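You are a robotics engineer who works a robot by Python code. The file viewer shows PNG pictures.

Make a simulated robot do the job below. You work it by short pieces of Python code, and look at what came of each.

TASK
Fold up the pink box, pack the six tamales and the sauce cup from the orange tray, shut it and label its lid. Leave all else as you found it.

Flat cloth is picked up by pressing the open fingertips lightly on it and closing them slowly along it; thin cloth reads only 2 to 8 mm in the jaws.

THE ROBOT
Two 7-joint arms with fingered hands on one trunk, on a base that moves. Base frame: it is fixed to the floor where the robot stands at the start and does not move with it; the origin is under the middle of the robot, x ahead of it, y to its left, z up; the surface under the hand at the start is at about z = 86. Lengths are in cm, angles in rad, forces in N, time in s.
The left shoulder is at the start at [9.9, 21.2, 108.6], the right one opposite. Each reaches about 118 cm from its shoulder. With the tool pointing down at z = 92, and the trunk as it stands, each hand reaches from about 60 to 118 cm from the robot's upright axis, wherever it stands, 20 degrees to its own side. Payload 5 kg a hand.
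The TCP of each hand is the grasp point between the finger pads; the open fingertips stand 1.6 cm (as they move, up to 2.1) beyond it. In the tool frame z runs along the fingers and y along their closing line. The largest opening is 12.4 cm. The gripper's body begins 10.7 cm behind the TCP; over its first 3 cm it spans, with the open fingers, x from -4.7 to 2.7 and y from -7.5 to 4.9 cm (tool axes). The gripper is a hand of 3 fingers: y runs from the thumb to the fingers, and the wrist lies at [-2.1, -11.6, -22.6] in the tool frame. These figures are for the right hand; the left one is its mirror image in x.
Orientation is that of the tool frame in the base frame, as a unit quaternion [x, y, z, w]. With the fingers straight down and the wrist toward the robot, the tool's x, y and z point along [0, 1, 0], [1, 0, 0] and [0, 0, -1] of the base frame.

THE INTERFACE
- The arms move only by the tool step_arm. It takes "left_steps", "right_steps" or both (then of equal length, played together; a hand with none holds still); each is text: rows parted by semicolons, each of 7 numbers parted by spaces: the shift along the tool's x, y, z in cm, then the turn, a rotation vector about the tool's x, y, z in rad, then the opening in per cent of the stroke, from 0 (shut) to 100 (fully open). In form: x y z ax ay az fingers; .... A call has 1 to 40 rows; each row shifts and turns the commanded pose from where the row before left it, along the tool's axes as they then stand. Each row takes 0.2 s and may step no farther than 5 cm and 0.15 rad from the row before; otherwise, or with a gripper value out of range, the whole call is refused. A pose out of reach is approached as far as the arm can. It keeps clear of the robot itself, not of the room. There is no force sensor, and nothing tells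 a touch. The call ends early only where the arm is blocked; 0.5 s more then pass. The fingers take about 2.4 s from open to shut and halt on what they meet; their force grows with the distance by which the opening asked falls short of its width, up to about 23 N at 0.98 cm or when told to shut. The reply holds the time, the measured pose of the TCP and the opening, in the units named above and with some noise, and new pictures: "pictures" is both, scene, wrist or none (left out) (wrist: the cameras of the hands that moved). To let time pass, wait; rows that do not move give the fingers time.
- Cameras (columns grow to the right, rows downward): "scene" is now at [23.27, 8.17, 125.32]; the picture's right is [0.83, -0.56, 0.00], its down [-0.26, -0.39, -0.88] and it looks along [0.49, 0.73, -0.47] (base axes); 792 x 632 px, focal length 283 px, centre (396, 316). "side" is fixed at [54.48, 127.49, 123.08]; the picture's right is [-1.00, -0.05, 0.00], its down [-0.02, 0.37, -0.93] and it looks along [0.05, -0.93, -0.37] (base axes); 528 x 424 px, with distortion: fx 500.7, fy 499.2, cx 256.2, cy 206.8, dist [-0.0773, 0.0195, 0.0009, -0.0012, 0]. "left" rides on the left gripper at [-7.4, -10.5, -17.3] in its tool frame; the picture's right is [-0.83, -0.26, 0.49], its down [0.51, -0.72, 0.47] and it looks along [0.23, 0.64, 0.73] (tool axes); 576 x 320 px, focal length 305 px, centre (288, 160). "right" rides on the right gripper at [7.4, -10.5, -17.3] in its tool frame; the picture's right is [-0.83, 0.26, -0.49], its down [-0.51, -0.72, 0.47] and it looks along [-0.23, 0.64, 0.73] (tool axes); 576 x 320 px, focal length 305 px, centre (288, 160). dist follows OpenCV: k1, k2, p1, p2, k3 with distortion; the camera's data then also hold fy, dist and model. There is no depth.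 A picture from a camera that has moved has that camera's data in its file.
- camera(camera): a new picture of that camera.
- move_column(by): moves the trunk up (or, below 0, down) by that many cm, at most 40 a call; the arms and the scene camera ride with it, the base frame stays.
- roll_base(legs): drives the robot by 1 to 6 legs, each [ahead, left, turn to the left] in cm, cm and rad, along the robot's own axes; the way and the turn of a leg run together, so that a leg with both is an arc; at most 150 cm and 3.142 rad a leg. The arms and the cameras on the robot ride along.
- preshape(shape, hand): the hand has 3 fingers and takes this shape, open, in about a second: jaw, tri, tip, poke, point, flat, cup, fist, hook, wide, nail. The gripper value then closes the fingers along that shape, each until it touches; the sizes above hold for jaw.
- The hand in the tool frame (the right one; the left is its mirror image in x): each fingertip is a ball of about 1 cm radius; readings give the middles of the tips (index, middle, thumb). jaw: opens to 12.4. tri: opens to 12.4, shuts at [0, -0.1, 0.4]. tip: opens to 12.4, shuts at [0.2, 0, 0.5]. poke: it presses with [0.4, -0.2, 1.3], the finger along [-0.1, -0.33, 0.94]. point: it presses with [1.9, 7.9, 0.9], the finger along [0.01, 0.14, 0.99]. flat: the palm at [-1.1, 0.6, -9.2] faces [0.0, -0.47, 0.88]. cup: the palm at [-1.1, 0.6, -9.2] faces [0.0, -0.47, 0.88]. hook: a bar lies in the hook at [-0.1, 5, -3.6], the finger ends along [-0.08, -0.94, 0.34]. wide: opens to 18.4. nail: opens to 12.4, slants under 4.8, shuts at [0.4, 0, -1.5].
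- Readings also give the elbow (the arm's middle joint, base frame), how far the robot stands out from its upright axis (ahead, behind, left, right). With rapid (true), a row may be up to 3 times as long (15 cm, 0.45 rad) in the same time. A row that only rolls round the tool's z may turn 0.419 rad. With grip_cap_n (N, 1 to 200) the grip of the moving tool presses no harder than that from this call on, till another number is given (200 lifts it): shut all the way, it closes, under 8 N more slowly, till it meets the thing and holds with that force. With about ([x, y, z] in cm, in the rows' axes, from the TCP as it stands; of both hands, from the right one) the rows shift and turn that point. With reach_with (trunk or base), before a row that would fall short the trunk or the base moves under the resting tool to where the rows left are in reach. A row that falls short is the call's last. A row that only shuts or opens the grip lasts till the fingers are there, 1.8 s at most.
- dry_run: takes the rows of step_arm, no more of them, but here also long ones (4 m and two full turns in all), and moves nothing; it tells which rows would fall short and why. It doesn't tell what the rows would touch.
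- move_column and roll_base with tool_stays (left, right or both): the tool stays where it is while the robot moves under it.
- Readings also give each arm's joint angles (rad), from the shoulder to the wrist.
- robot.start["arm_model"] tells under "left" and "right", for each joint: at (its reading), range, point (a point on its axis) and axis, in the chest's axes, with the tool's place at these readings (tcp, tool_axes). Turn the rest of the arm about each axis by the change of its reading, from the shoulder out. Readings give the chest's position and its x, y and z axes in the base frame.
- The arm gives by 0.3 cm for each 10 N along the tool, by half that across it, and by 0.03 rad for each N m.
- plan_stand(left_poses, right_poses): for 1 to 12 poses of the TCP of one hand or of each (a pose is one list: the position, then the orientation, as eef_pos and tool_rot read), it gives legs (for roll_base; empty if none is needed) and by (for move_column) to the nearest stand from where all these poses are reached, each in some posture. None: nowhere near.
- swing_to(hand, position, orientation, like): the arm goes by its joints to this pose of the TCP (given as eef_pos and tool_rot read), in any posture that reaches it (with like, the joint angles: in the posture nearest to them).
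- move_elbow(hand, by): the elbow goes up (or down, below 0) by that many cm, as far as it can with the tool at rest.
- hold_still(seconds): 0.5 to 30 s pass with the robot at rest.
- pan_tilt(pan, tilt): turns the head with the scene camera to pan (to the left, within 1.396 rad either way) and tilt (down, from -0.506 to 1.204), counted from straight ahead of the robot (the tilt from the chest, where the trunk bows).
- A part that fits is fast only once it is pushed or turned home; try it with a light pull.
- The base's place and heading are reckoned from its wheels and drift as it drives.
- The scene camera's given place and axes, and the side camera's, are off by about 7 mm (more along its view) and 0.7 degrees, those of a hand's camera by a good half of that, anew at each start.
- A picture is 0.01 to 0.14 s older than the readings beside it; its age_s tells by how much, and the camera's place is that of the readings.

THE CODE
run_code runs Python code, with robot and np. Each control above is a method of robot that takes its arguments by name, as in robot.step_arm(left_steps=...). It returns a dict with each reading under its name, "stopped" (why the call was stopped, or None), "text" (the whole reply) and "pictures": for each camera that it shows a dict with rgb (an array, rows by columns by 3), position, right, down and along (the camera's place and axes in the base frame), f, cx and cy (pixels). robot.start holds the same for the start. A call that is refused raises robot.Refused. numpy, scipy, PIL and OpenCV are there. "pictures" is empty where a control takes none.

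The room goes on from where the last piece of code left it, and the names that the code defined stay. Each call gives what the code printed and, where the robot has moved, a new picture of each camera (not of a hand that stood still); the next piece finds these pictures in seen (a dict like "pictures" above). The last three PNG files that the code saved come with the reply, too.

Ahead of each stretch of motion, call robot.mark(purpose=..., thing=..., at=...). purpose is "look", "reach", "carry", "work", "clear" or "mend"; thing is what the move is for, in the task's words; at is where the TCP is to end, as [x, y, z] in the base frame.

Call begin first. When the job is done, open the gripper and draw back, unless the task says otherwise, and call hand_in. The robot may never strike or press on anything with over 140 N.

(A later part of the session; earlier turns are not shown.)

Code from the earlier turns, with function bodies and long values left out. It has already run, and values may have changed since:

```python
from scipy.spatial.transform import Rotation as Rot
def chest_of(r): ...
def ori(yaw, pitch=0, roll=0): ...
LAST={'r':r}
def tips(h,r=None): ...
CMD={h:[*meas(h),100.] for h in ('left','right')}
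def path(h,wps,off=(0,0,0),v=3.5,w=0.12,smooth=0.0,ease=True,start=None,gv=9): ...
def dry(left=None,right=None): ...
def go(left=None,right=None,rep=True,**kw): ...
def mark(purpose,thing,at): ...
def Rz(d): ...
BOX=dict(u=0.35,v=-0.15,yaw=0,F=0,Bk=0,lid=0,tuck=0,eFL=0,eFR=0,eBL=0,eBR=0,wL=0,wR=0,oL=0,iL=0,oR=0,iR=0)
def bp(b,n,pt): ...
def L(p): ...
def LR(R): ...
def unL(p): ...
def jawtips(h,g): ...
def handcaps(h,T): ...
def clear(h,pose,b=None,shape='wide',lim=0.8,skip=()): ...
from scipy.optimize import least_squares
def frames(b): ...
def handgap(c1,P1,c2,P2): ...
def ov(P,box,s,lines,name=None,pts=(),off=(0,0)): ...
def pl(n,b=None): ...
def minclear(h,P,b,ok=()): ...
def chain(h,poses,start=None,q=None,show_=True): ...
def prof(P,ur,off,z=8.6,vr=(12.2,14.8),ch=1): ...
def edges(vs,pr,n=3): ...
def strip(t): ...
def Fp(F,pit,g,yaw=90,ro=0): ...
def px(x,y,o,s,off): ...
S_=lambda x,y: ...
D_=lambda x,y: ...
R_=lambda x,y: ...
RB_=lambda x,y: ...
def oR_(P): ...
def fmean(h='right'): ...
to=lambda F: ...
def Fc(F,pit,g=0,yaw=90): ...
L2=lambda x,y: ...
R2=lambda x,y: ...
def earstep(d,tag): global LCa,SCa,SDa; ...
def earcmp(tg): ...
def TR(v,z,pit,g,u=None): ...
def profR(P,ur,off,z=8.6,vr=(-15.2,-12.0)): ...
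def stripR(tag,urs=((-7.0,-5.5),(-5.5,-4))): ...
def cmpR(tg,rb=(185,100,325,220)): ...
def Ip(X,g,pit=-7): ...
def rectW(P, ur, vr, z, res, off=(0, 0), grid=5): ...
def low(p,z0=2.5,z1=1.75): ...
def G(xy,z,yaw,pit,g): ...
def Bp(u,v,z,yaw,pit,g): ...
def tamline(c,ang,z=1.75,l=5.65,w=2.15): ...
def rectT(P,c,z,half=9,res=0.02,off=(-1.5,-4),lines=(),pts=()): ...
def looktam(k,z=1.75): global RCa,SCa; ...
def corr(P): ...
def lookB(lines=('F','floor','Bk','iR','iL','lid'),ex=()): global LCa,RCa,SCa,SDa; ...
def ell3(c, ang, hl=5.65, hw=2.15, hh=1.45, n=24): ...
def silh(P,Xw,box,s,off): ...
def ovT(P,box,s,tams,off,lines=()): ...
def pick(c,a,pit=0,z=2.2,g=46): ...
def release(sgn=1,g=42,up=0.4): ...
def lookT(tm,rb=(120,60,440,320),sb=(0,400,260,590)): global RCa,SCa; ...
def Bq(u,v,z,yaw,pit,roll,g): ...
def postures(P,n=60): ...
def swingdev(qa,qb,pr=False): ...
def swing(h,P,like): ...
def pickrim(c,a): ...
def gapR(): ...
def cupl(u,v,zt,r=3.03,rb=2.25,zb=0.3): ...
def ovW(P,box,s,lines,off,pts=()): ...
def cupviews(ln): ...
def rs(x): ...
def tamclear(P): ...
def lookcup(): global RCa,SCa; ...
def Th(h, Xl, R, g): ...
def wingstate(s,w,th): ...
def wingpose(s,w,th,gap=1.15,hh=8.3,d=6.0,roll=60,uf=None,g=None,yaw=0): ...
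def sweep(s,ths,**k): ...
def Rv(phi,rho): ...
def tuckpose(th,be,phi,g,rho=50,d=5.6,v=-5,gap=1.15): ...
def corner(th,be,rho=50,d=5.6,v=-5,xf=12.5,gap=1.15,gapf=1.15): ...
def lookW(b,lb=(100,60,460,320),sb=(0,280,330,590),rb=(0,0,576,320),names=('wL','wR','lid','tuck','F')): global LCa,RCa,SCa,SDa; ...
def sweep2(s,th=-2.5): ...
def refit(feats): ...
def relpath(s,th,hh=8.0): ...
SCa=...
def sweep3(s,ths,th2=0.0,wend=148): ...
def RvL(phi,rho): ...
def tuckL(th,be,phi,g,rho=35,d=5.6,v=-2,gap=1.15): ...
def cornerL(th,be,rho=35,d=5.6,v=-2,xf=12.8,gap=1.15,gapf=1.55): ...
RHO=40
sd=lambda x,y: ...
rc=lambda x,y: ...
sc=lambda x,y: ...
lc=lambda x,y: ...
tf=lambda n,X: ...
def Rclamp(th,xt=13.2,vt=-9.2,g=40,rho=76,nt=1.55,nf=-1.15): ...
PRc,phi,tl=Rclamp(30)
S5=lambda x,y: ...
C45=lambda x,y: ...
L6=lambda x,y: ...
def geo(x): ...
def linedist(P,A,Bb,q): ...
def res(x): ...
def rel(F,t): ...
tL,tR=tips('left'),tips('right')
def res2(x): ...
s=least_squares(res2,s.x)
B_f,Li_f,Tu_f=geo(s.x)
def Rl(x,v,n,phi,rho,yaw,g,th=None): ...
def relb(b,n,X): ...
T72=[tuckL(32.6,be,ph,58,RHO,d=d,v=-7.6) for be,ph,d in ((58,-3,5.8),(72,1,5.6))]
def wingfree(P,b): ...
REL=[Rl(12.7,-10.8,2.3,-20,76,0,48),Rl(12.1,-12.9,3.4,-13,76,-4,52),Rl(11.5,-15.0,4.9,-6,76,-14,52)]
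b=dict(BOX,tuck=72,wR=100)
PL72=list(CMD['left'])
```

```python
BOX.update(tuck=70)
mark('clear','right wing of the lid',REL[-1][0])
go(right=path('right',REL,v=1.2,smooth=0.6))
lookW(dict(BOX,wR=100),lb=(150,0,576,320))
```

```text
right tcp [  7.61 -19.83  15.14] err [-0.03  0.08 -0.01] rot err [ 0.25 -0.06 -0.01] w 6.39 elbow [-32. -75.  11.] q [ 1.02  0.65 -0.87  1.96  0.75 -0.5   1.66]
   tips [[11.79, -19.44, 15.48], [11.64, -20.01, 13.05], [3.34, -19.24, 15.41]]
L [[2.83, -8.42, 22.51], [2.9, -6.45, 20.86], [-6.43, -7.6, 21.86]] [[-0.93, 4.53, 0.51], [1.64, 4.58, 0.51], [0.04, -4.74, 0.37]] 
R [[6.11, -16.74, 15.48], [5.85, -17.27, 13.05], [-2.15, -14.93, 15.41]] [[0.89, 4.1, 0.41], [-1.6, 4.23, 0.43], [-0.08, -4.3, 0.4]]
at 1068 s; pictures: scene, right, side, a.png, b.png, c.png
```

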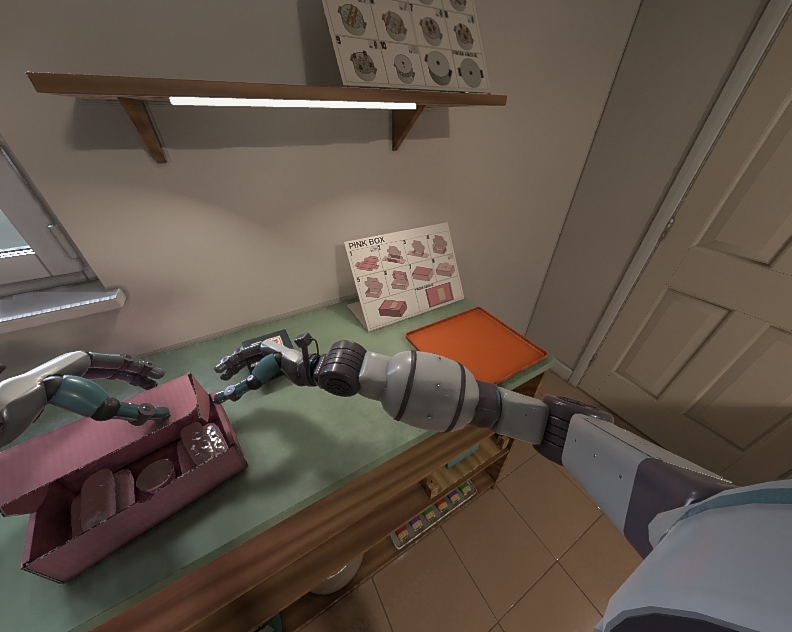

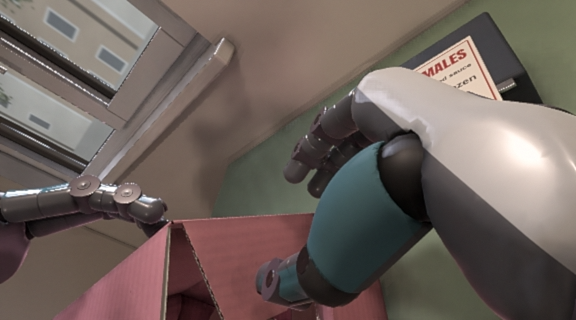

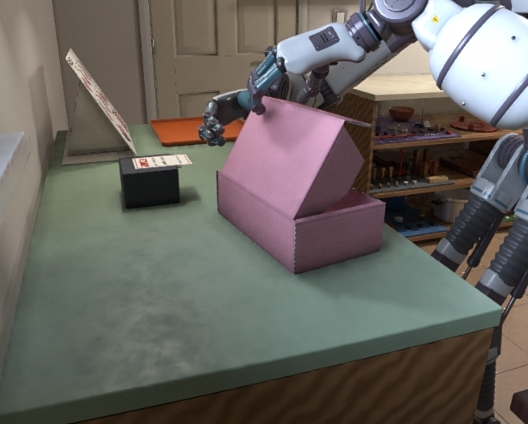

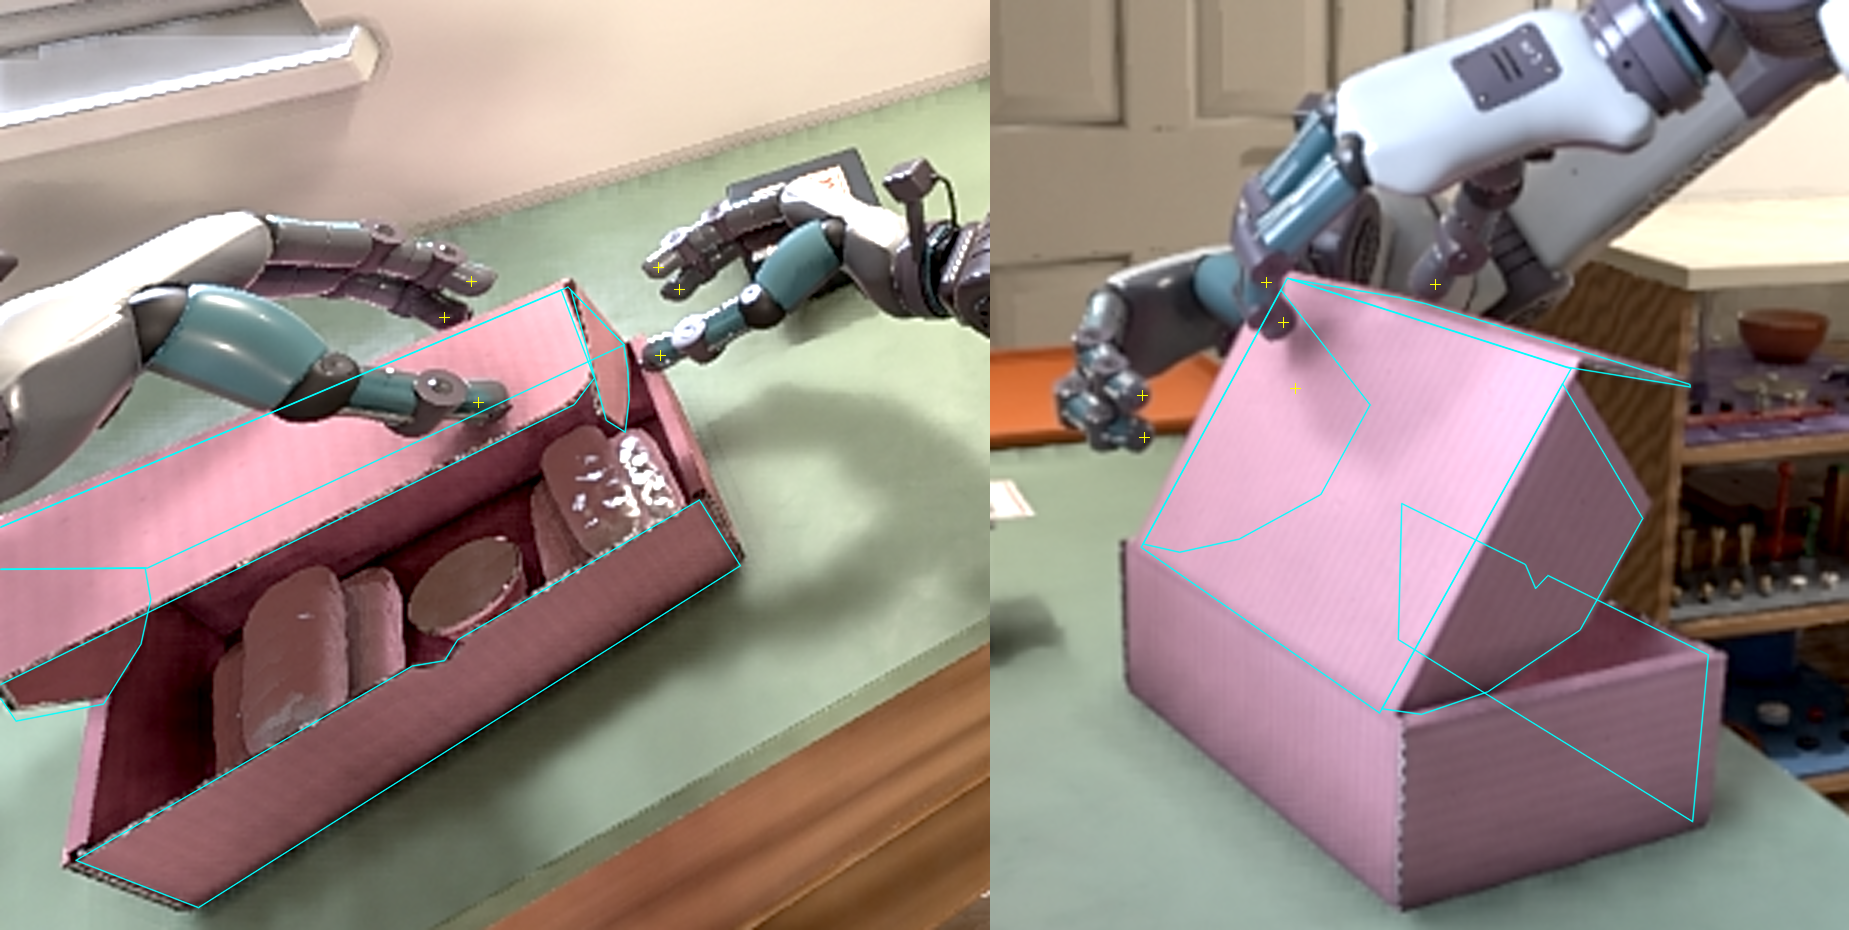

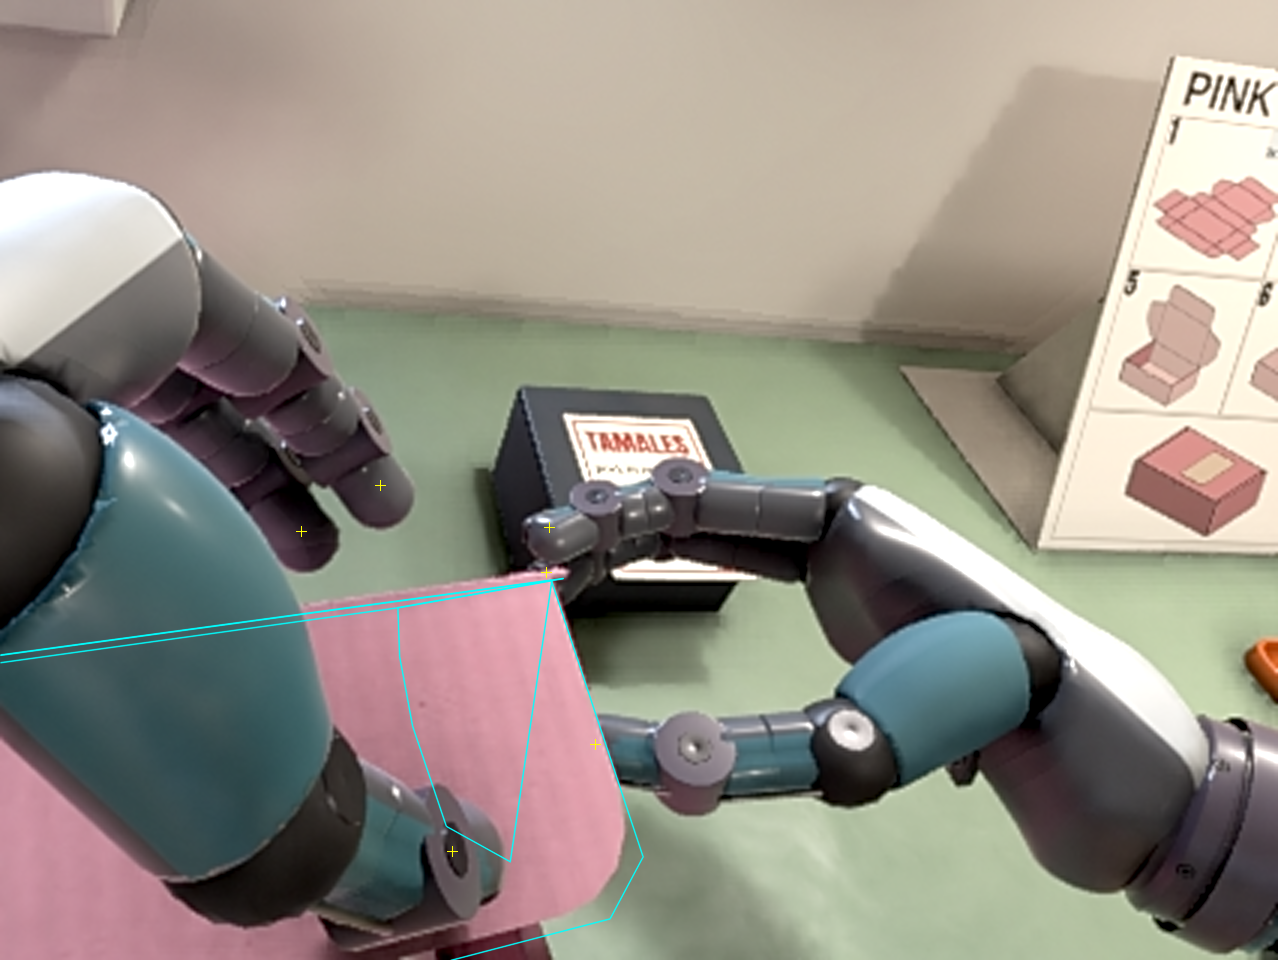

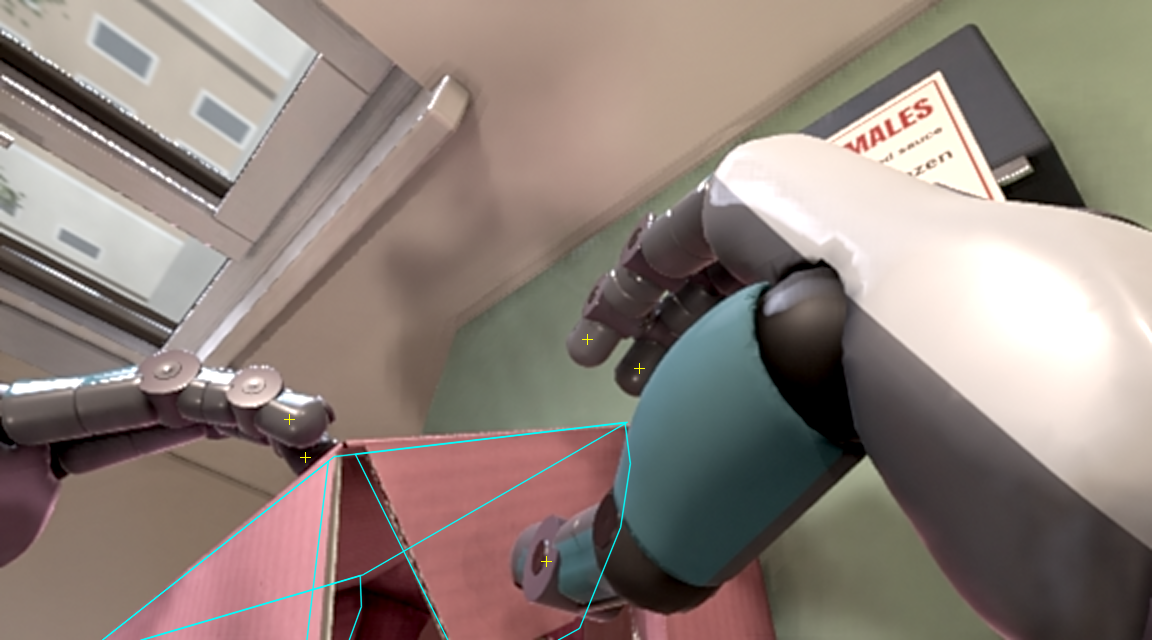

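```python
b=dict(BOX,wR=100)
wall=[[(8.05,-13,z),(-8.05,-13,z)] for z in (8.5,0.3,1.9)]
ov(SCa,(160,365,255,480),9,[pl('wR',dict(b,wR=w)) for w in (90,100)]+wall+[[(6,-11.7,1.9),(-6,-11.7,1.9)]],name='a.png',off=(0.3,-1.5))
ov(SCa,(160,365,255,480),9,[],name='b.png',off=(0.3,-1.5))
def nud(yaw,phi=0,rho=76,g=40):
    return [Rl(11.0,-14.6,8.6,phi,rho,yaw*0.7,g+5),Rl(10.6,-10.3,8.8,phi,rho,yaw,g),Rl(10.6,-9.0,6.3,phi,rho,yaw,g),Rl(10.6,-11.0,6.3,phi,rho,yaw,g)]
for yaw in (-40,-50,-60):
  for rho in (76,65):
    N=nud(yaw,rho=rho);print(yaw,rho,[(c[0],c[1]) for c in chain('right',N)],chain('right',N)[-1][2:])
    print('   ',[clear('right',P,b,shape='jaw',lim=1.0) for P in N[:3]],handgap(handcaps('left',jawtips('left',58)),PL72,handcaps('right',jawtips('right',40)),N[2]))
```

```text
-40 76 [(np.float64(0.4), np.float64(0.0)), (np.float64(0.35), np.float64(0.0)), (np.float64(0.39), np.float64(0.0)), (np.float64(0.38), np.float64(0.0))] ([0.58, 0.24, -0.6, 2.14, -0.13, -0.83, 1.83], [[-25.0, -40.0, 10.0], [-45.0, -58.0, -3.0], [-16.0, -32.0, 17.0]])
    [{}, {'th2-wR': 0.65}, {'f0-lid': 0.29, 'f0-wR': -0.21, 'f1-wR': 0.49, 'th0-wR': 0.97, 'th1-wR': -0.31, 'th2-wR': 0.06}] (5.11, 'th2/th0')
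-40 65 [(np.float64(0.36), np.float64(0.0)), (np.float64(0.32), np.float64(0.0)), (np.float64(0.36), np.float64(0.0)), (np.float64(0.35), np.float64(0.0))] ([0.77, 0.35, -0.75, 2.17, -0.08, -1.09, 1.91], [[-22.0, -41.0, 14.0], [-38.0, -63.0, 1.0], [-16.0, -31.0, 22.0]])
    [{}, {'th2-wR': 0.65}, {'f0-lid': 0.19, 'f0-wR': -0.32, 'f1-wR': 0.73, 'th1-wR': -0.32, 'th2-wR': 0.14}] (4.15, 'th2/th0')
-50 76 [(np.float64(0.36), np.float64(0.0)), (np.float64(0.33), np.float64(0.0)), (np.float64(0.37), np.float64(0.0)), (np.float64(0.36), np.float64(0.0))] ([0.5, 0.11, -0.59, 2.15, -0.39, -0.9, 1.89], [[-28.0, -35.0, 10.0], [-49.0, -52.0, -5.0], [-19.0, -28.0, 17.0]])
    [{}, {'th2-wR': 0.65}, {'f0-wR': 0.8, 'th1-wR': 0.14, 'th2-wR': 0.42}] (4.76, 'th2/th0')
-50 65 [(np.float64(0.32), np.float64(0.0)), (np.float64(0.3), np.float64(0.0)), (np.float64(0.34), np.float64(0.0)), (np.float64(0.33), np.float64(0.0))] ([0.71, 0.26, -0.75, 2.18, -0.31, -1.22, 1.97], [[-24.0, -37.0, 14.0], [-40.0, -58.0, -1.0], [-18.0, -27.0, 22.0]])
    [{}, {'th2-wR': 0.65}, {'f0-wR': 0.7, 'th1-wR': 0.13, 'th2-wR': 0.46}] (3.78, 'th2/th0')
-60 76 [(np.float64(0.33), np.float64(0.0)), (np.float64(0.32), np.float64(0.0)), (np.float64(0.36), np.float64(0.0)), (np.float64(0.36), np.float64(0.0))] ([0.44, -0.01, -0.6, 2.15, -0.65, -0.96, 1.97], [[-30.0, -31.0, 9.0], [-52.0, -46.0, -5.0], [-21.0, -24.0, 17.0]])
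    [{}, {'th2-wR': 0.65}, {'th1-wR': 0.58, 'th2-wR': 0.79}] (4.46, 'th2/th0')
-60 65 [(np.float64(0.29), np.float64(0.0)), (np.float64(0.29), np.float64(0.0)), (np.float64(0.36), np.float64(0.0)), (np.float64(0.34), np.float64(0.0))] ([0.67, 0.16, -0.77, 2.17, -0.52, -1.34, 2.02], [[-26.0, -33.0, 13.0], [-42.0, -54.0, -3.0], [-20.0, -24.0, 22.0]])
    [{}, {'th2-wR': 0.65}, {'th1-wR': 0.57, 'th2-wR': 0.81}] (3.45, 'th2/th0')
at 1068 s; pictures: a.png, b.png
```

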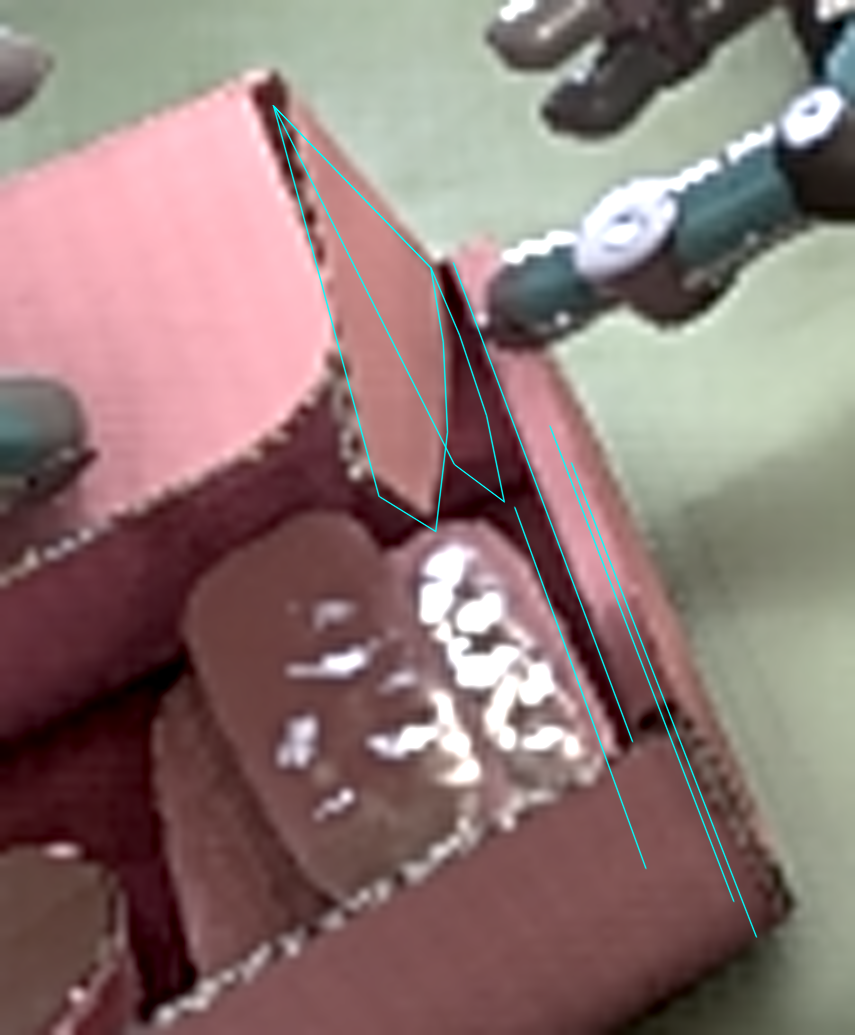

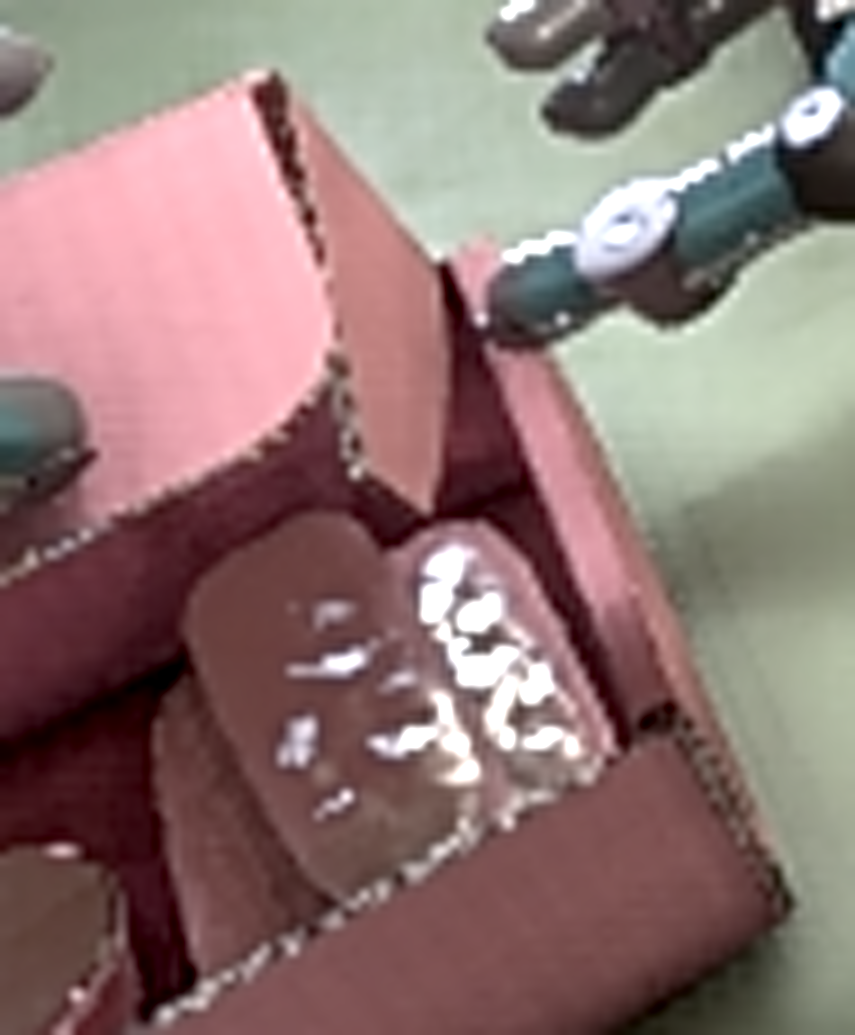

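```python
BOX.update(wR=101,lid=33)
def wingpush(P,b):
    # wing angle the thumb (inside) leaves
    for w in np.arange(104,60,-0.5):
        c=clear('right',P,dict(b,wR=w),shape='jaw',lim=0.15)
        if not any(k.startswith('th') and k.endswith('wR') for k in c): return w
NY,NR,NG=-52,68,48
for v in (-9.0,-9.6,-10.2,-10.8,-11.2,-11.6):
    P=Rl(10.3,v,6.6,0,NR,NY,NG);print(v,wingpush(P,BOX),clear('right',P,dict(BOX,wR=wingpush(P,BOX)),shape='jaw',lim=1.5))
def boxd(X,lo,hi): return np.linalg.norm(np.maximum(0,np.maximum(np.array(lo)-X,X-np.array(hi))),axis=1)
def dispclear(h,P):
    m=99
    for a,c,r,n in handcaps(h,jawtips(h,P[2])):
        X=P[0]+np.linspace(a,c,12)@P[1].T;m=min(m,boxd(X,(15,-35,0),(31,-22,8)).min()-r)
    return round(float(m),1)
out=[]
for yaw in (0,15,30,45):
 for pit in (-20,-10,0,10):
  for roll in (35,45,55,65):
   for g in (0,):
    for v,z in ((-8.5,6.0),(-10,6.0)):
     R=LR(ori(yaw,pit,roll));tp=jawtips('right',g)@R.T@Rz(BOX['yaw']);i=tp[:,0].argmin()
     P=[L(np.array([8.35+1.05,v,z])-tp[i]),R,g]
     c=min((minclear('right',P,dict(BOX,lid=t,wR=90),ok=('th2-Bk','f0-Bk','f1-Bk')) for t in (33,66)))
     bk=min(clear('right',P,BOX,shape='jaw',lim=3).get(k+'-Bk',3) for k in ('th2','f0','f1'))
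     ch=chain('right',[P])[0]
     out.append((round(min(c[0],dispclear('right',P)/2,ch[0]*3),2),yaw,pit,roll,v,c,bk,dispclear('right',P),ch[0],ch[1],ch[2]))
out.sort(key=lambda x:-x[0])
for o in out[:14]: print(o)
```

```text
-9.0 99.5 {'th0-wR': 1.29, 'th1-wR': 0.18, 'th2-wR': 0.48}
-9.6 94.5 {'th0-wR': 1.24, 'th1-wR': 0.17, 'th2-wR': 0.5}
-10.2 89.5 {'th0-wR': 1.22, 'th1-wR': 0.2, 'th2-wR': 0.55}
-10.8 85.0 {'th0-wR': 1.23, 'th1-wR': 0.2, 'th2-wR': 0.54}
-11.2 82.5 {'th0-wR': 1.25, 'th1-wR': 0.15, 'th2-wR': 0.47}
-11.6 79.5 {'th0-wR': 1.29, 'th1-wR': 0.17, 'th2-wR': 0.48}
(0.39, 45, -20, 45, -8.5, (0.39, 'th1-Bk'), 0.06, 7.0, np.float64(0.32), np.float64(0.01), [1.64, -0.08, -1.14, 0.47, 1.85, -1.55, -0.4])
(0.39, 45, -20, 45, -10, (0.39, 'th1-Bk'), 0.06, 6.1, np.float64(0.34), np.float64(0.01), [1.63, -0.06, -1.14, 0.49, 1.85, -1.56, -0.41])
(np.float64(0.36), 45, -20, 55, -8.5, (0.55, 'th1-Bk'), 0.06, 4.5, np.float64(0.12), np.float64(1.02), [1.67, -0.19, -1.14, 0.16, 1.99, -1.66, -0.54])
(np.float64(0.36), 45, -20, 55, -10, (0.55, 'th1-Bk'), 0.06, 3.7, np.float64(0.12), np.float64(0.95), [1.67, -0.18, -1.15, 0.16, 2.0, -1.67, -0.55])
(np.float64(0.36), 45, -20, 65, -8.5, (0.68, 'th1-Bk'), 0.06, 1.5, np.float64(0.12), np.float64(2.82), [1.63, -0.18, -1.01, 0.16, 1.98, -1.71, -0.5])
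(np.float64(0.36), 45, -20, 65, -10, (0.68, 'th1-Bk'), 0.06, 1.0, np.float64(0.12), np.float64(2.77), [1.63, -0.16, -1.01, 0.16, 1.99, -1.73, -0.51])
(0.3, 45, -10, 65, -8.5, (0.33, 'th1-Bk'), 0.06, 0.6, np.float64(0.15), np.float64(0.16), [1.6, -0.15, -0.94, 0.18, 2.0, -1.63, -0.5])
(0.21, 45, -10, 55, -8.5, (0.21, 'th1-Bk'), 0.06, 3.4, np.float64(0.4), np.float64(0.01), [1.54, 0.0, -1.02, 0.58, 1.93, -1.48, -0.35])
(0.21, 45, -10, 55, -10, (0.21, 'th1-Bk'), 0.06, 3.0, np.float64(0.42), np.float64(0.01), [1.54, 0.02, -1.01, 0.59, 1.93, -1.49, -0.36])
(0.19, 45, -20, 35, -8.5, (0.19, 'th1-Bk'), 0.06, 8.1, np.float64(0.41), np.float64(0.01), [1.64, 0.01, -1.22, 0.72, 1.76, -1.45, -0.28])
(0.19, 45, -20, 35, -10, (0.19, 'th1-Bk'), 0.06, 6.7, np.float64(0.43), np.float64(0.01), [1.64, 0.03, -1.21, 0.74, 1.76, -1.45, -0.29])
(0.18, 30, -20, 65, -8.5, (0.18, 'th1-Bk'), 0.06, 0.4, np.float64(0.39), np.float64(0.01), [1.5, -0.01, -0.95, 0.52, 1.98, -1.49, -0.24])
(0.15, 30, -20, 65, -10, (0.18, 'th1-Bk'), 0.06, 0.3, np.float64(0.41), np.float64(0.01), [1.5, 0.01, -0.94, 0.52, 1.98, -1.5, -0.25])
(0.15, 45, -10, 65, -10, (0.33, 'th1-Bk'), 0.06, 0.3, np.float64(0.15), np.float64(0.14), [1.6, -0.13, -0.94, 0.19, 2.0, -1.64, -0.51])
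at 1068 s; pictures: none, as the robot has not moved
```

```python
out=[];r_=LAST['r'];q0=np.array(r_['right_joint angles']);ch_=chest_of(r_)
for yaw in (20,30,40,50):
 for pit in (-10,5,20,35):
  for roll in (15,30,45,60):
   for g in (48,70,90):
    for v,z in ((-10.8,6.3),):
     R=LR(ori(yaw,pit,roll));tp=jawtips('right',g)@R.T@Rz(BOX['yaw']);i=tp[:2,0].argmin()
     P=[L(np.array([8.35+1.05,v,z])-tp[i]),R,g]
     c=minclear('right',P,dict(BOX,lid=33,wR=90),ok=('f0-Bk','f1-Bk','f0-eBR','f1-eBR'))
     if c[0]<0.3: continue
     cc=clear('right',P,BOX,shape='jaw',lim=3);bk=min(cc.get(k+'-Bk',3) for k in ('f0','f1'))
     if bk<-0.15: continue
     ch=chain('right',[P])[0]
     out.append((round(float(min(c[0],dispclear('right',P)/2,ch[0]*3)),2),yaw,pit,roll,g,c,bk,dispclear('right',P),float(ch[0]),float(ch[1]),ch[2],np.degrees(Rot.from_matrix(R.T@Rl(10,-10,6,0,NR,NY,NG)[1]).magnitude()).round()))
out.sort(key=lambda x:-x[0])
for o in out[:25]: print(o)
```

```text
(1.38, 40, -10, 30, 48, (1.38, 'f0-lid'), 0.06, 3.2, 0.62, 0.01, [1.57, 0.34, -1.22, 1.24, 1.69, -1.19, -0.03], np.float64(105.0))
(1.32, 30, -10, 30, 70, (1.32, 'f0-lid'), 0.06, 5.0, 0.61, 0.0, [1.55, 0.43, -1.25, 1.41, 1.59, -1.07, 0.22], np.float64(96.0))
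(1.32, 40, -10, 30, 70, (1.32, 'f0-lid'), 0.06, 4.2, 0.62, 0.01, [1.56, 0.37, -1.22, 1.28, 1.69, -1.19, -0.02], np.float64(105.0))
(1.31, 50, -10, 30, 70, (1.31, 'f0-lid'), 0.06, 2.7, 0.62, 0.01, [1.58, 0.29, -1.19, 1.14, 1.75, -1.32, -0.25], np.float64(114.0))
(1.3, 40, -10, 45, 90, (1.4, 'f0-lid'), 0.06, 2.6, 0.63, 0.01, [1.47, 0.34, -1.08, 1.14, 1.85, -1.3, -0.12], np.float64(103.0))
(1.26, 30, -10, 45, 48, (1.26, 'th2-oR'), 0.06, 2.6, 0.63, 0.01, [1.45, 0.37, -1.11, 1.24, 1.79, -1.14, 0.06], np.float64(93.0))
(1.26, 40, -10, 15, 48, (1.26, 'f0-lid'), 0.06, 4.2, 0.6, 0.0, [1.66, 0.37, -1.36, 1.4, 1.48, -1.12, 0.12], np.float64(109.0))
(1.25, 30, -10, 45, 90, (1.39, 'f0-lid'), 0.06, 2.5, 0.62, 0.01, [1.43, 0.42, -1.1, 1.32, 1.79, -1.13, 0.09], np.float64(93.0))
(1.25, 40, -10, 30, 90, (1.25, 'f0-lid'), 0.06, 4.6, 0.61, 0.01, [1.56, 0.4, -1.22, 1.32, 1.69, -1.19, -0.01], np.float64(105.0))
(1.25, 50, -10, 30, 90, (1.25, 'f0-lid'), 0.06, 3.4, 0.62, 0.01, [1.57, 0.32, -1.19, 1.17, 1.75, -1.32, -0.24], np.float64(114.0))
(1.24, 30, -10, 30, 90, (1.24, 'f0-lid'), 0.06, 5.0, 0.61, 0.0, [1.55, 0.46, -1.25, 1.45, 1.59, -1.07, 0.24], np.float64(96.0))
(1.23, 40, 5, 30, 48, (1.23, 'f0-lid'), 0.06, 3.5, 0.61, 0.01, [1.49, 0.47, -1.23, 1.44, 1.64, -0.88, 0.02], np.float64(94.0))
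(1.21, 50, -10, 15, 48, (1.21, 'f0-lid'), 0.06, 2.8, 0.61, 0.01, [1.66, 0.33, -1.33, 1.31, 1.57, -1.18, -0.13], np.float64(118.0))
(1.2, 30, -10, 45, 70, (1.43, 'f0-lid'), 0.06, 2.4, 0.63, 0.01, [1.44, 0.4, -1.1, 1.28, 1.79, -1.13, 0.08], np.float64(93.0))
(1.2, 40, -10, 45, 70, (1.44, 'f0-lid'), 0.06, 2.4, 0.63, 0.01, [1.48, 0.31, -1.08, 1.1, 1.85, -1.3, -0.13], np.float64(103.0))
(1.18, 30, -10, 15, 70, (1.18, 'f0-lid'), 0.06, 6.3, 0.59, 0.0, [1.66, 0.43, -1.38, 1.53, 1.36, -1.08, 0.39], np.float64(101.0))
(1.16, 20, -10, 45, 90, (1.16, 'f1-oR'), 0.06, 2.5, 0.62, 0.01, [1.42, 0.5, -1.15, 1.47, 1.68, -0.96, 0.33], np.float64(83.0))
(1.16, 40, -10, 15, 70, (1.16, 'f0-lid'), 0.06, 5.3, 0.6, 0.0, [1.66, 0.4, -1.36, 1.44, 1.48, -1.12, 0.13], np.float64(109.0))
(1.16, 50, 5, 30, 70, (1.16, 'f0-lid'), 0.06, 2.7, 0.62, 0.01, [1.47, 0.42, -1.16, 1.33, 1.75, -1.05, -0.23], np.float64(103.0))
(1.15, 20, -10, 45, 70, (1.16, 'f1-oR'), 0.06, 2.3, 0.62, 0.01, [1.42, 0.47, -1.15, 1.43, 1.68, -0.96, 0.31], np.float64(83.0))
(1.14, 40, 5, 30, 70, (1.14, 'f0-lid'), 0.06, 4.1, 0.61, 0.01, [1.48, 0.5, -1.23, 1.48, 1.64, -0.87, 0.03], np.float64(94.0))
(1.12, 50, -10, 15, 70, (1.12, 'f0-lid'), 0.06, 3.7, 0.61, 0.01, [1.65, 0.36, -1.33, 1.34, 1.57, -1.19, -0.12], np.float64(118.0))
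(1.1, 20, -10, 30, 70, (1.1, 'f1-oR'), 0.06, 4.8, 0.6, 0.0, [1.55, 0.48, -1.28, 1.53, 1.45, -0.99, 0.5], np.float64(87.0))
(1.1, 20, -10, 30, 90, (1.1, 'f1-oR'), 0.06, 4.6, 0.6, 0.0, [1.54, 0.5, -1.28, 1.57, 1.44, -0.99, 0.52], np.float64(87.0))
(1.1, 30, -10, 30, 48, (1.1, 'th2-oR'), 0.06, 4.4, 0.61, 0.0, [1.56, 0.4, -1.25, 1.37, 1.59, -1.07, 0.21], np.float64(96.0))
at 1068 s; pictures: none, as the robot has not moved
```

```python
NP=[Rl(11.0,-14.4,8.9,-2,72,-34,50),Rl(10.4,-10.6,9.7,0,NR,-50,NG),Rl(10.3,-8.5,8.4,0,NR,NY,NG),Rl(10.3,-8.3,6.8,0,NR,NY,NG)]
p1=path('right',NP,v=1.8,w=0.1,smooth=0.5)
NE=Rl(10.3,-10.5,6.6,0,NR,NY,NG)
p2=path('right',[NE],v=0.7,start=p1[-1])
cl=[minclear('right',P,BOX) for P in p1];print(len(p1),cl)
print([handgap(handcaps('left',jawtips('left',58)),PL72,handcaps('right',jawtips('right',P[2])),P) for P in p1[::2]])
dry(right=p1+p2)
```

```text
11 [(2.19, 'th2-wR'), (2.21, 'th2-wR'), (2.25, 'th2-wR'), (2.29, 'th2-wR'), (2.06, 'th2-wR'), (1.38, 'th2-wR'), (1.11, 'th2-wR'), (1.14, 'th2-wR'), (1.34, 'th2-wR'), (0.97, 'th1-wR'), (0.73, 'th1-wR')]
[(8.4, 'th2/th2'), (8.58, 'th2/th2'), (8.91, 'th2/th2'), (7.85, 'th2/th1'), (5.7, 'th2/th0'), (4.32, 'th2/th0')]
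right 17 every row is in reach
right fingertips at the last pose, as now bent (base frame): [[63.4, 31.6, 100.4], [63.2, 30.7, 98.1], [55.5, 34.4, 99.6]]
at 1068 s; pictures: scene, side
```

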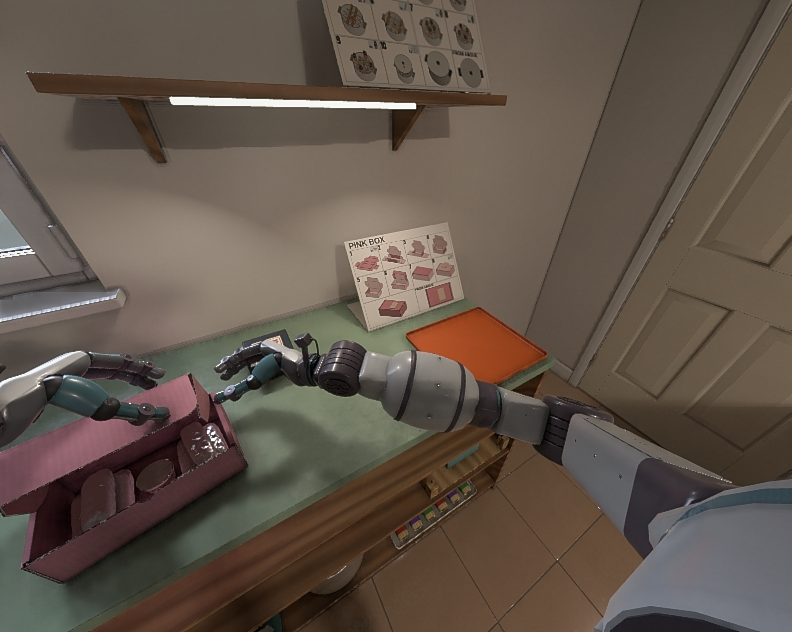

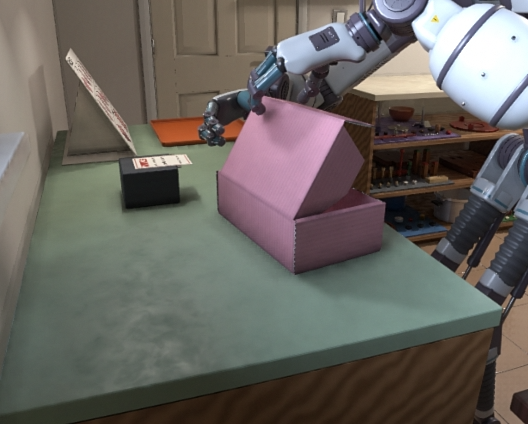

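```python
mark('reach','right wing of the lid',p1[-1][0])
go(right=p1,rep=False)
mark('work','right wing of the lid',NE[0])
go(right=p2)
lookW(dict(BOX,wR=87),lb=(150,0,576,320))
ov(SCa,(160,365,255,480),9,[pl('wR',dict(BOX,wR=w)) for w in (90,100)]+wall,name='b.png',off=(0.3,-1.5));
```

```text
right tcp [  4.44 -17.94  13.85] err [-0.09  0.03  0.21] rot err [ 0.21 -0.17  0.14] w 5.96 elbow [-41. -58.  -2.] q [ 0.69  0.25 -0.77  2.17 -0.39 -1.18  2.05]
   tips [[7.86, -19.94, 14.41], [7.38, -20.64, 12.15], [1.67, -14.98, 13.64]]
L [[2.88, -8.42, 22.5], [2.95, -6.45, 20.85], [-6.32, -7.68, 21.87]] [[-0.93, 4.53, 0.51], [1.64, 4.58, 0.51], [-0.03, -4.67, 0.4]] 
R [[2.15, -16.48, 14.41], [1.55, -17.08, 12.15], [-2.98, -10.44, 13.64]] [[0.79, 3.89, 0.47], [-1.62, 3.99, 0.53], [-0.04, -4.03, 0.48]]
at 1073 s; pictures: scene, right, side, a.png, c.png, b.png
```

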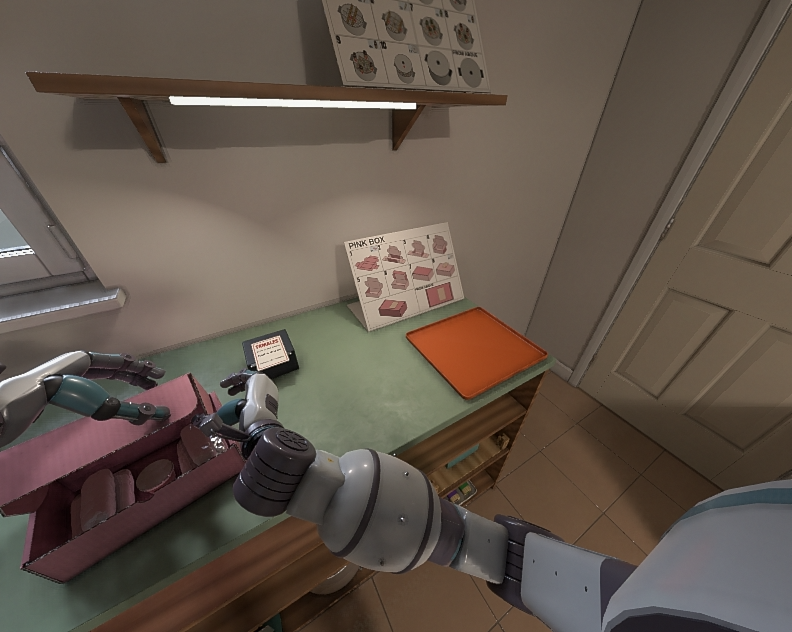

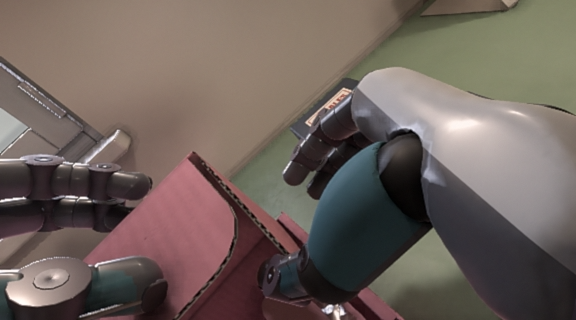

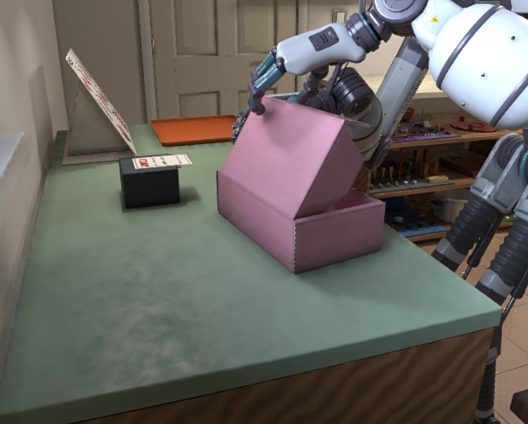

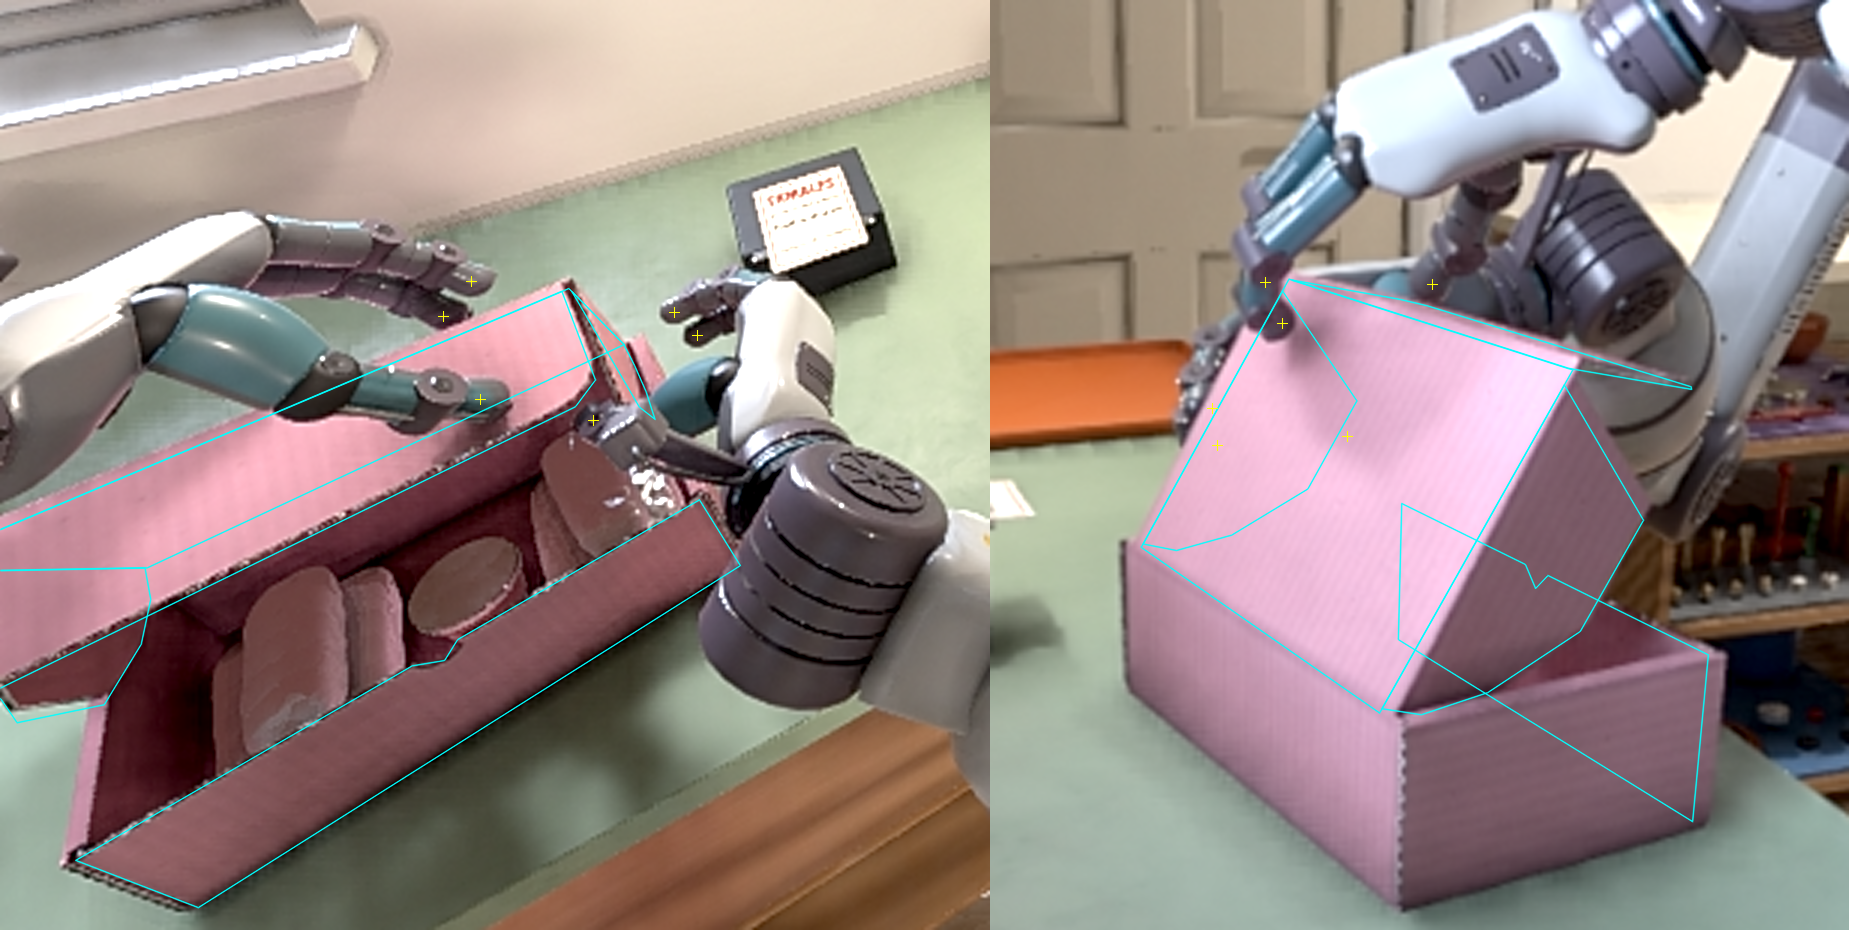

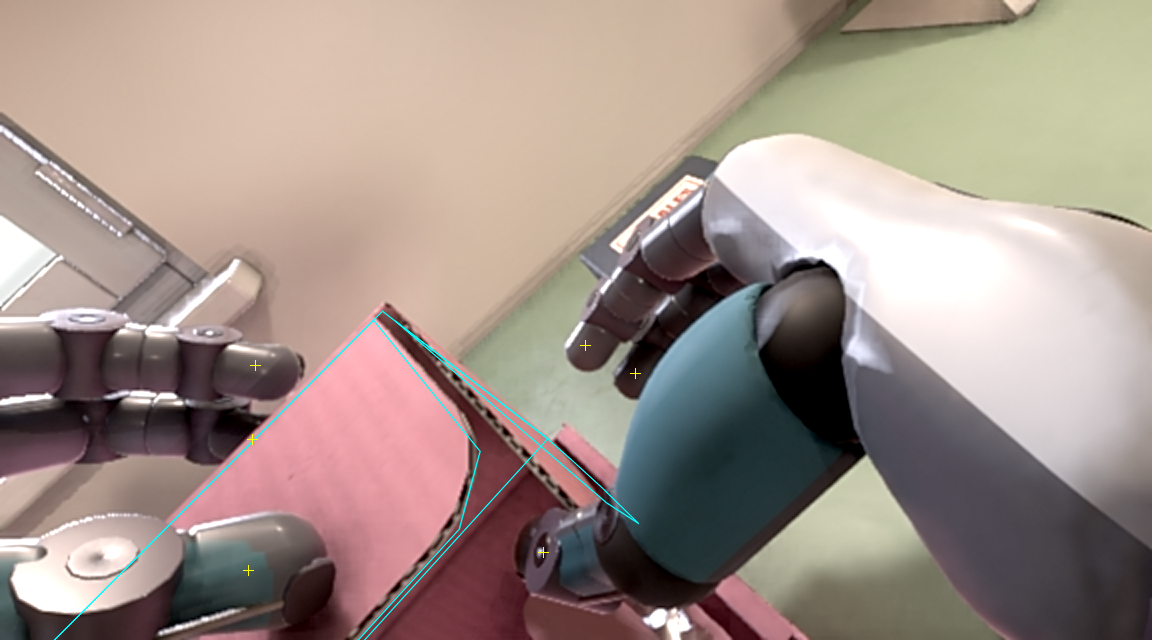

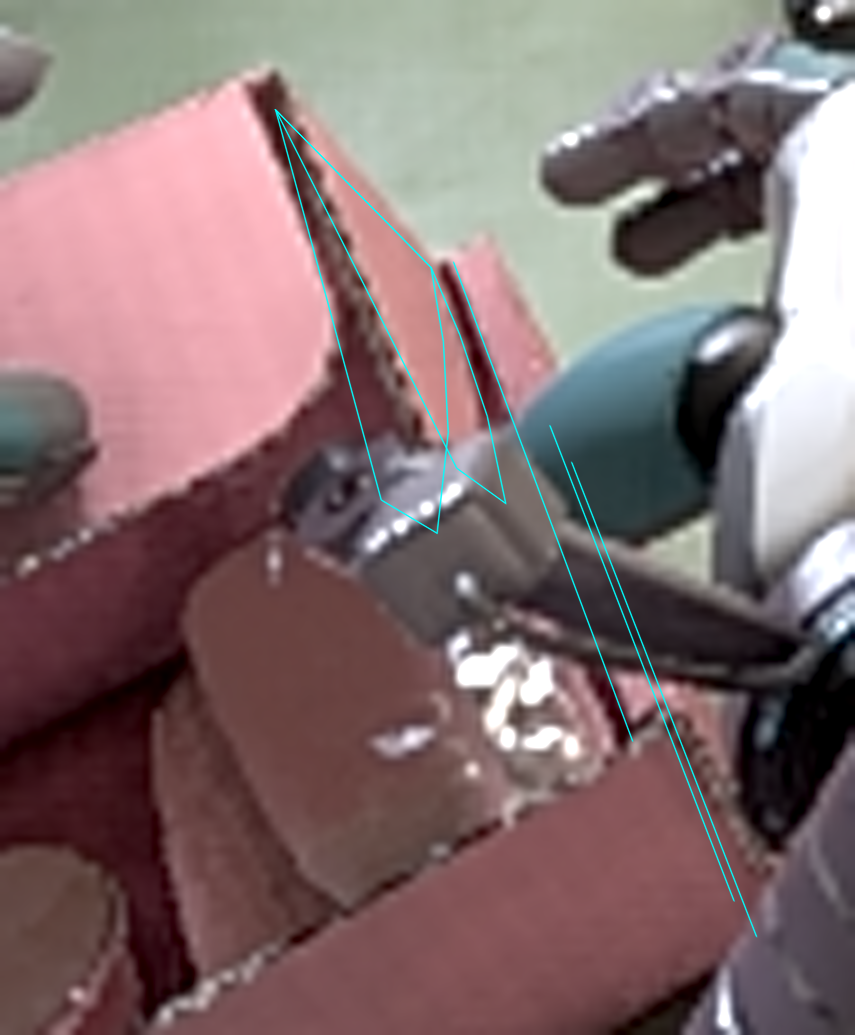

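```python
NE2=Rl(10.3,-11.15,6.6,0,NR,NY,NG)
p2=path('right',[NE2],v=0.5)
EX=[Rl(10.3,-10.9,8.0,0,NR,NY,NG),Rl(10.5,-11.9,9.8,0,NR-3,-47,52),Rl(11.0,-15.8,9.3,0,NR-8,-32,58)]
p3=path('right',EX,v=1.6,w=0.1,smooth=0.4,start=p2[-1])
print([minclear('right',P,dict(BOX,wR=87)) for P in p3])
mark('work','right wing of the lid',NE2[0])
go(right=p2,rep=False)
mark('clear','right wing of the lid',p3[-1][0])
go(right=p3)
lookW(dict(BOX,wR=88),lb=(150,0,576,320))
ov(SCa,(160,365,255,480),9,[pl('wR',dict(BOX,wR=w)) for w in (90,100)]+wall,name='b.png',off=(0.3,-1.5));
```

```text
[(0.05, 'th1-wR'), (0.74, 'th2-wR'), (1.17, 'th2-wR'), (1.17, 'th2-wR'), (1.4, 'th2-wR'), (1.93, 'th2-wR'), (2.27, 'th2-wR')]
right tcp [  4.24 -22.72  13.05] err [-0.12  0.02  0.24] rot err [ 0.24 -0.14 -0.08] w 7.08 elbow [-37. -72.   5.] q [ 0.83  0.56 -0.75  2.19  0.18 -1.    1.83]
   tips [[8.73, -23.57, 13.63], [8.32, -24.72, 11.42], [0.03, -20.72, 12.87]]
L [[2.88, -8.42, 22.48], [2.95, -6.45, 20.83], [-6.29, -7.63, 21.96]] [[-0.93, 4.53, 0.51], [1.64, 4.58, 0.51], [-0.06, -4.64, 0.29]] 
R [[2.32, -20.21, 13.63], [1.7, -21.27, 11.42], [-5.68, -15.76, 12.87]] [[0.91, 4.5, 0.43], [-1.62, 4.53, 0.46], [0.02, -4.65, 0.39]]
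at 1076 s; pictures: scene, right, side, a.png, c.png, b.png
```

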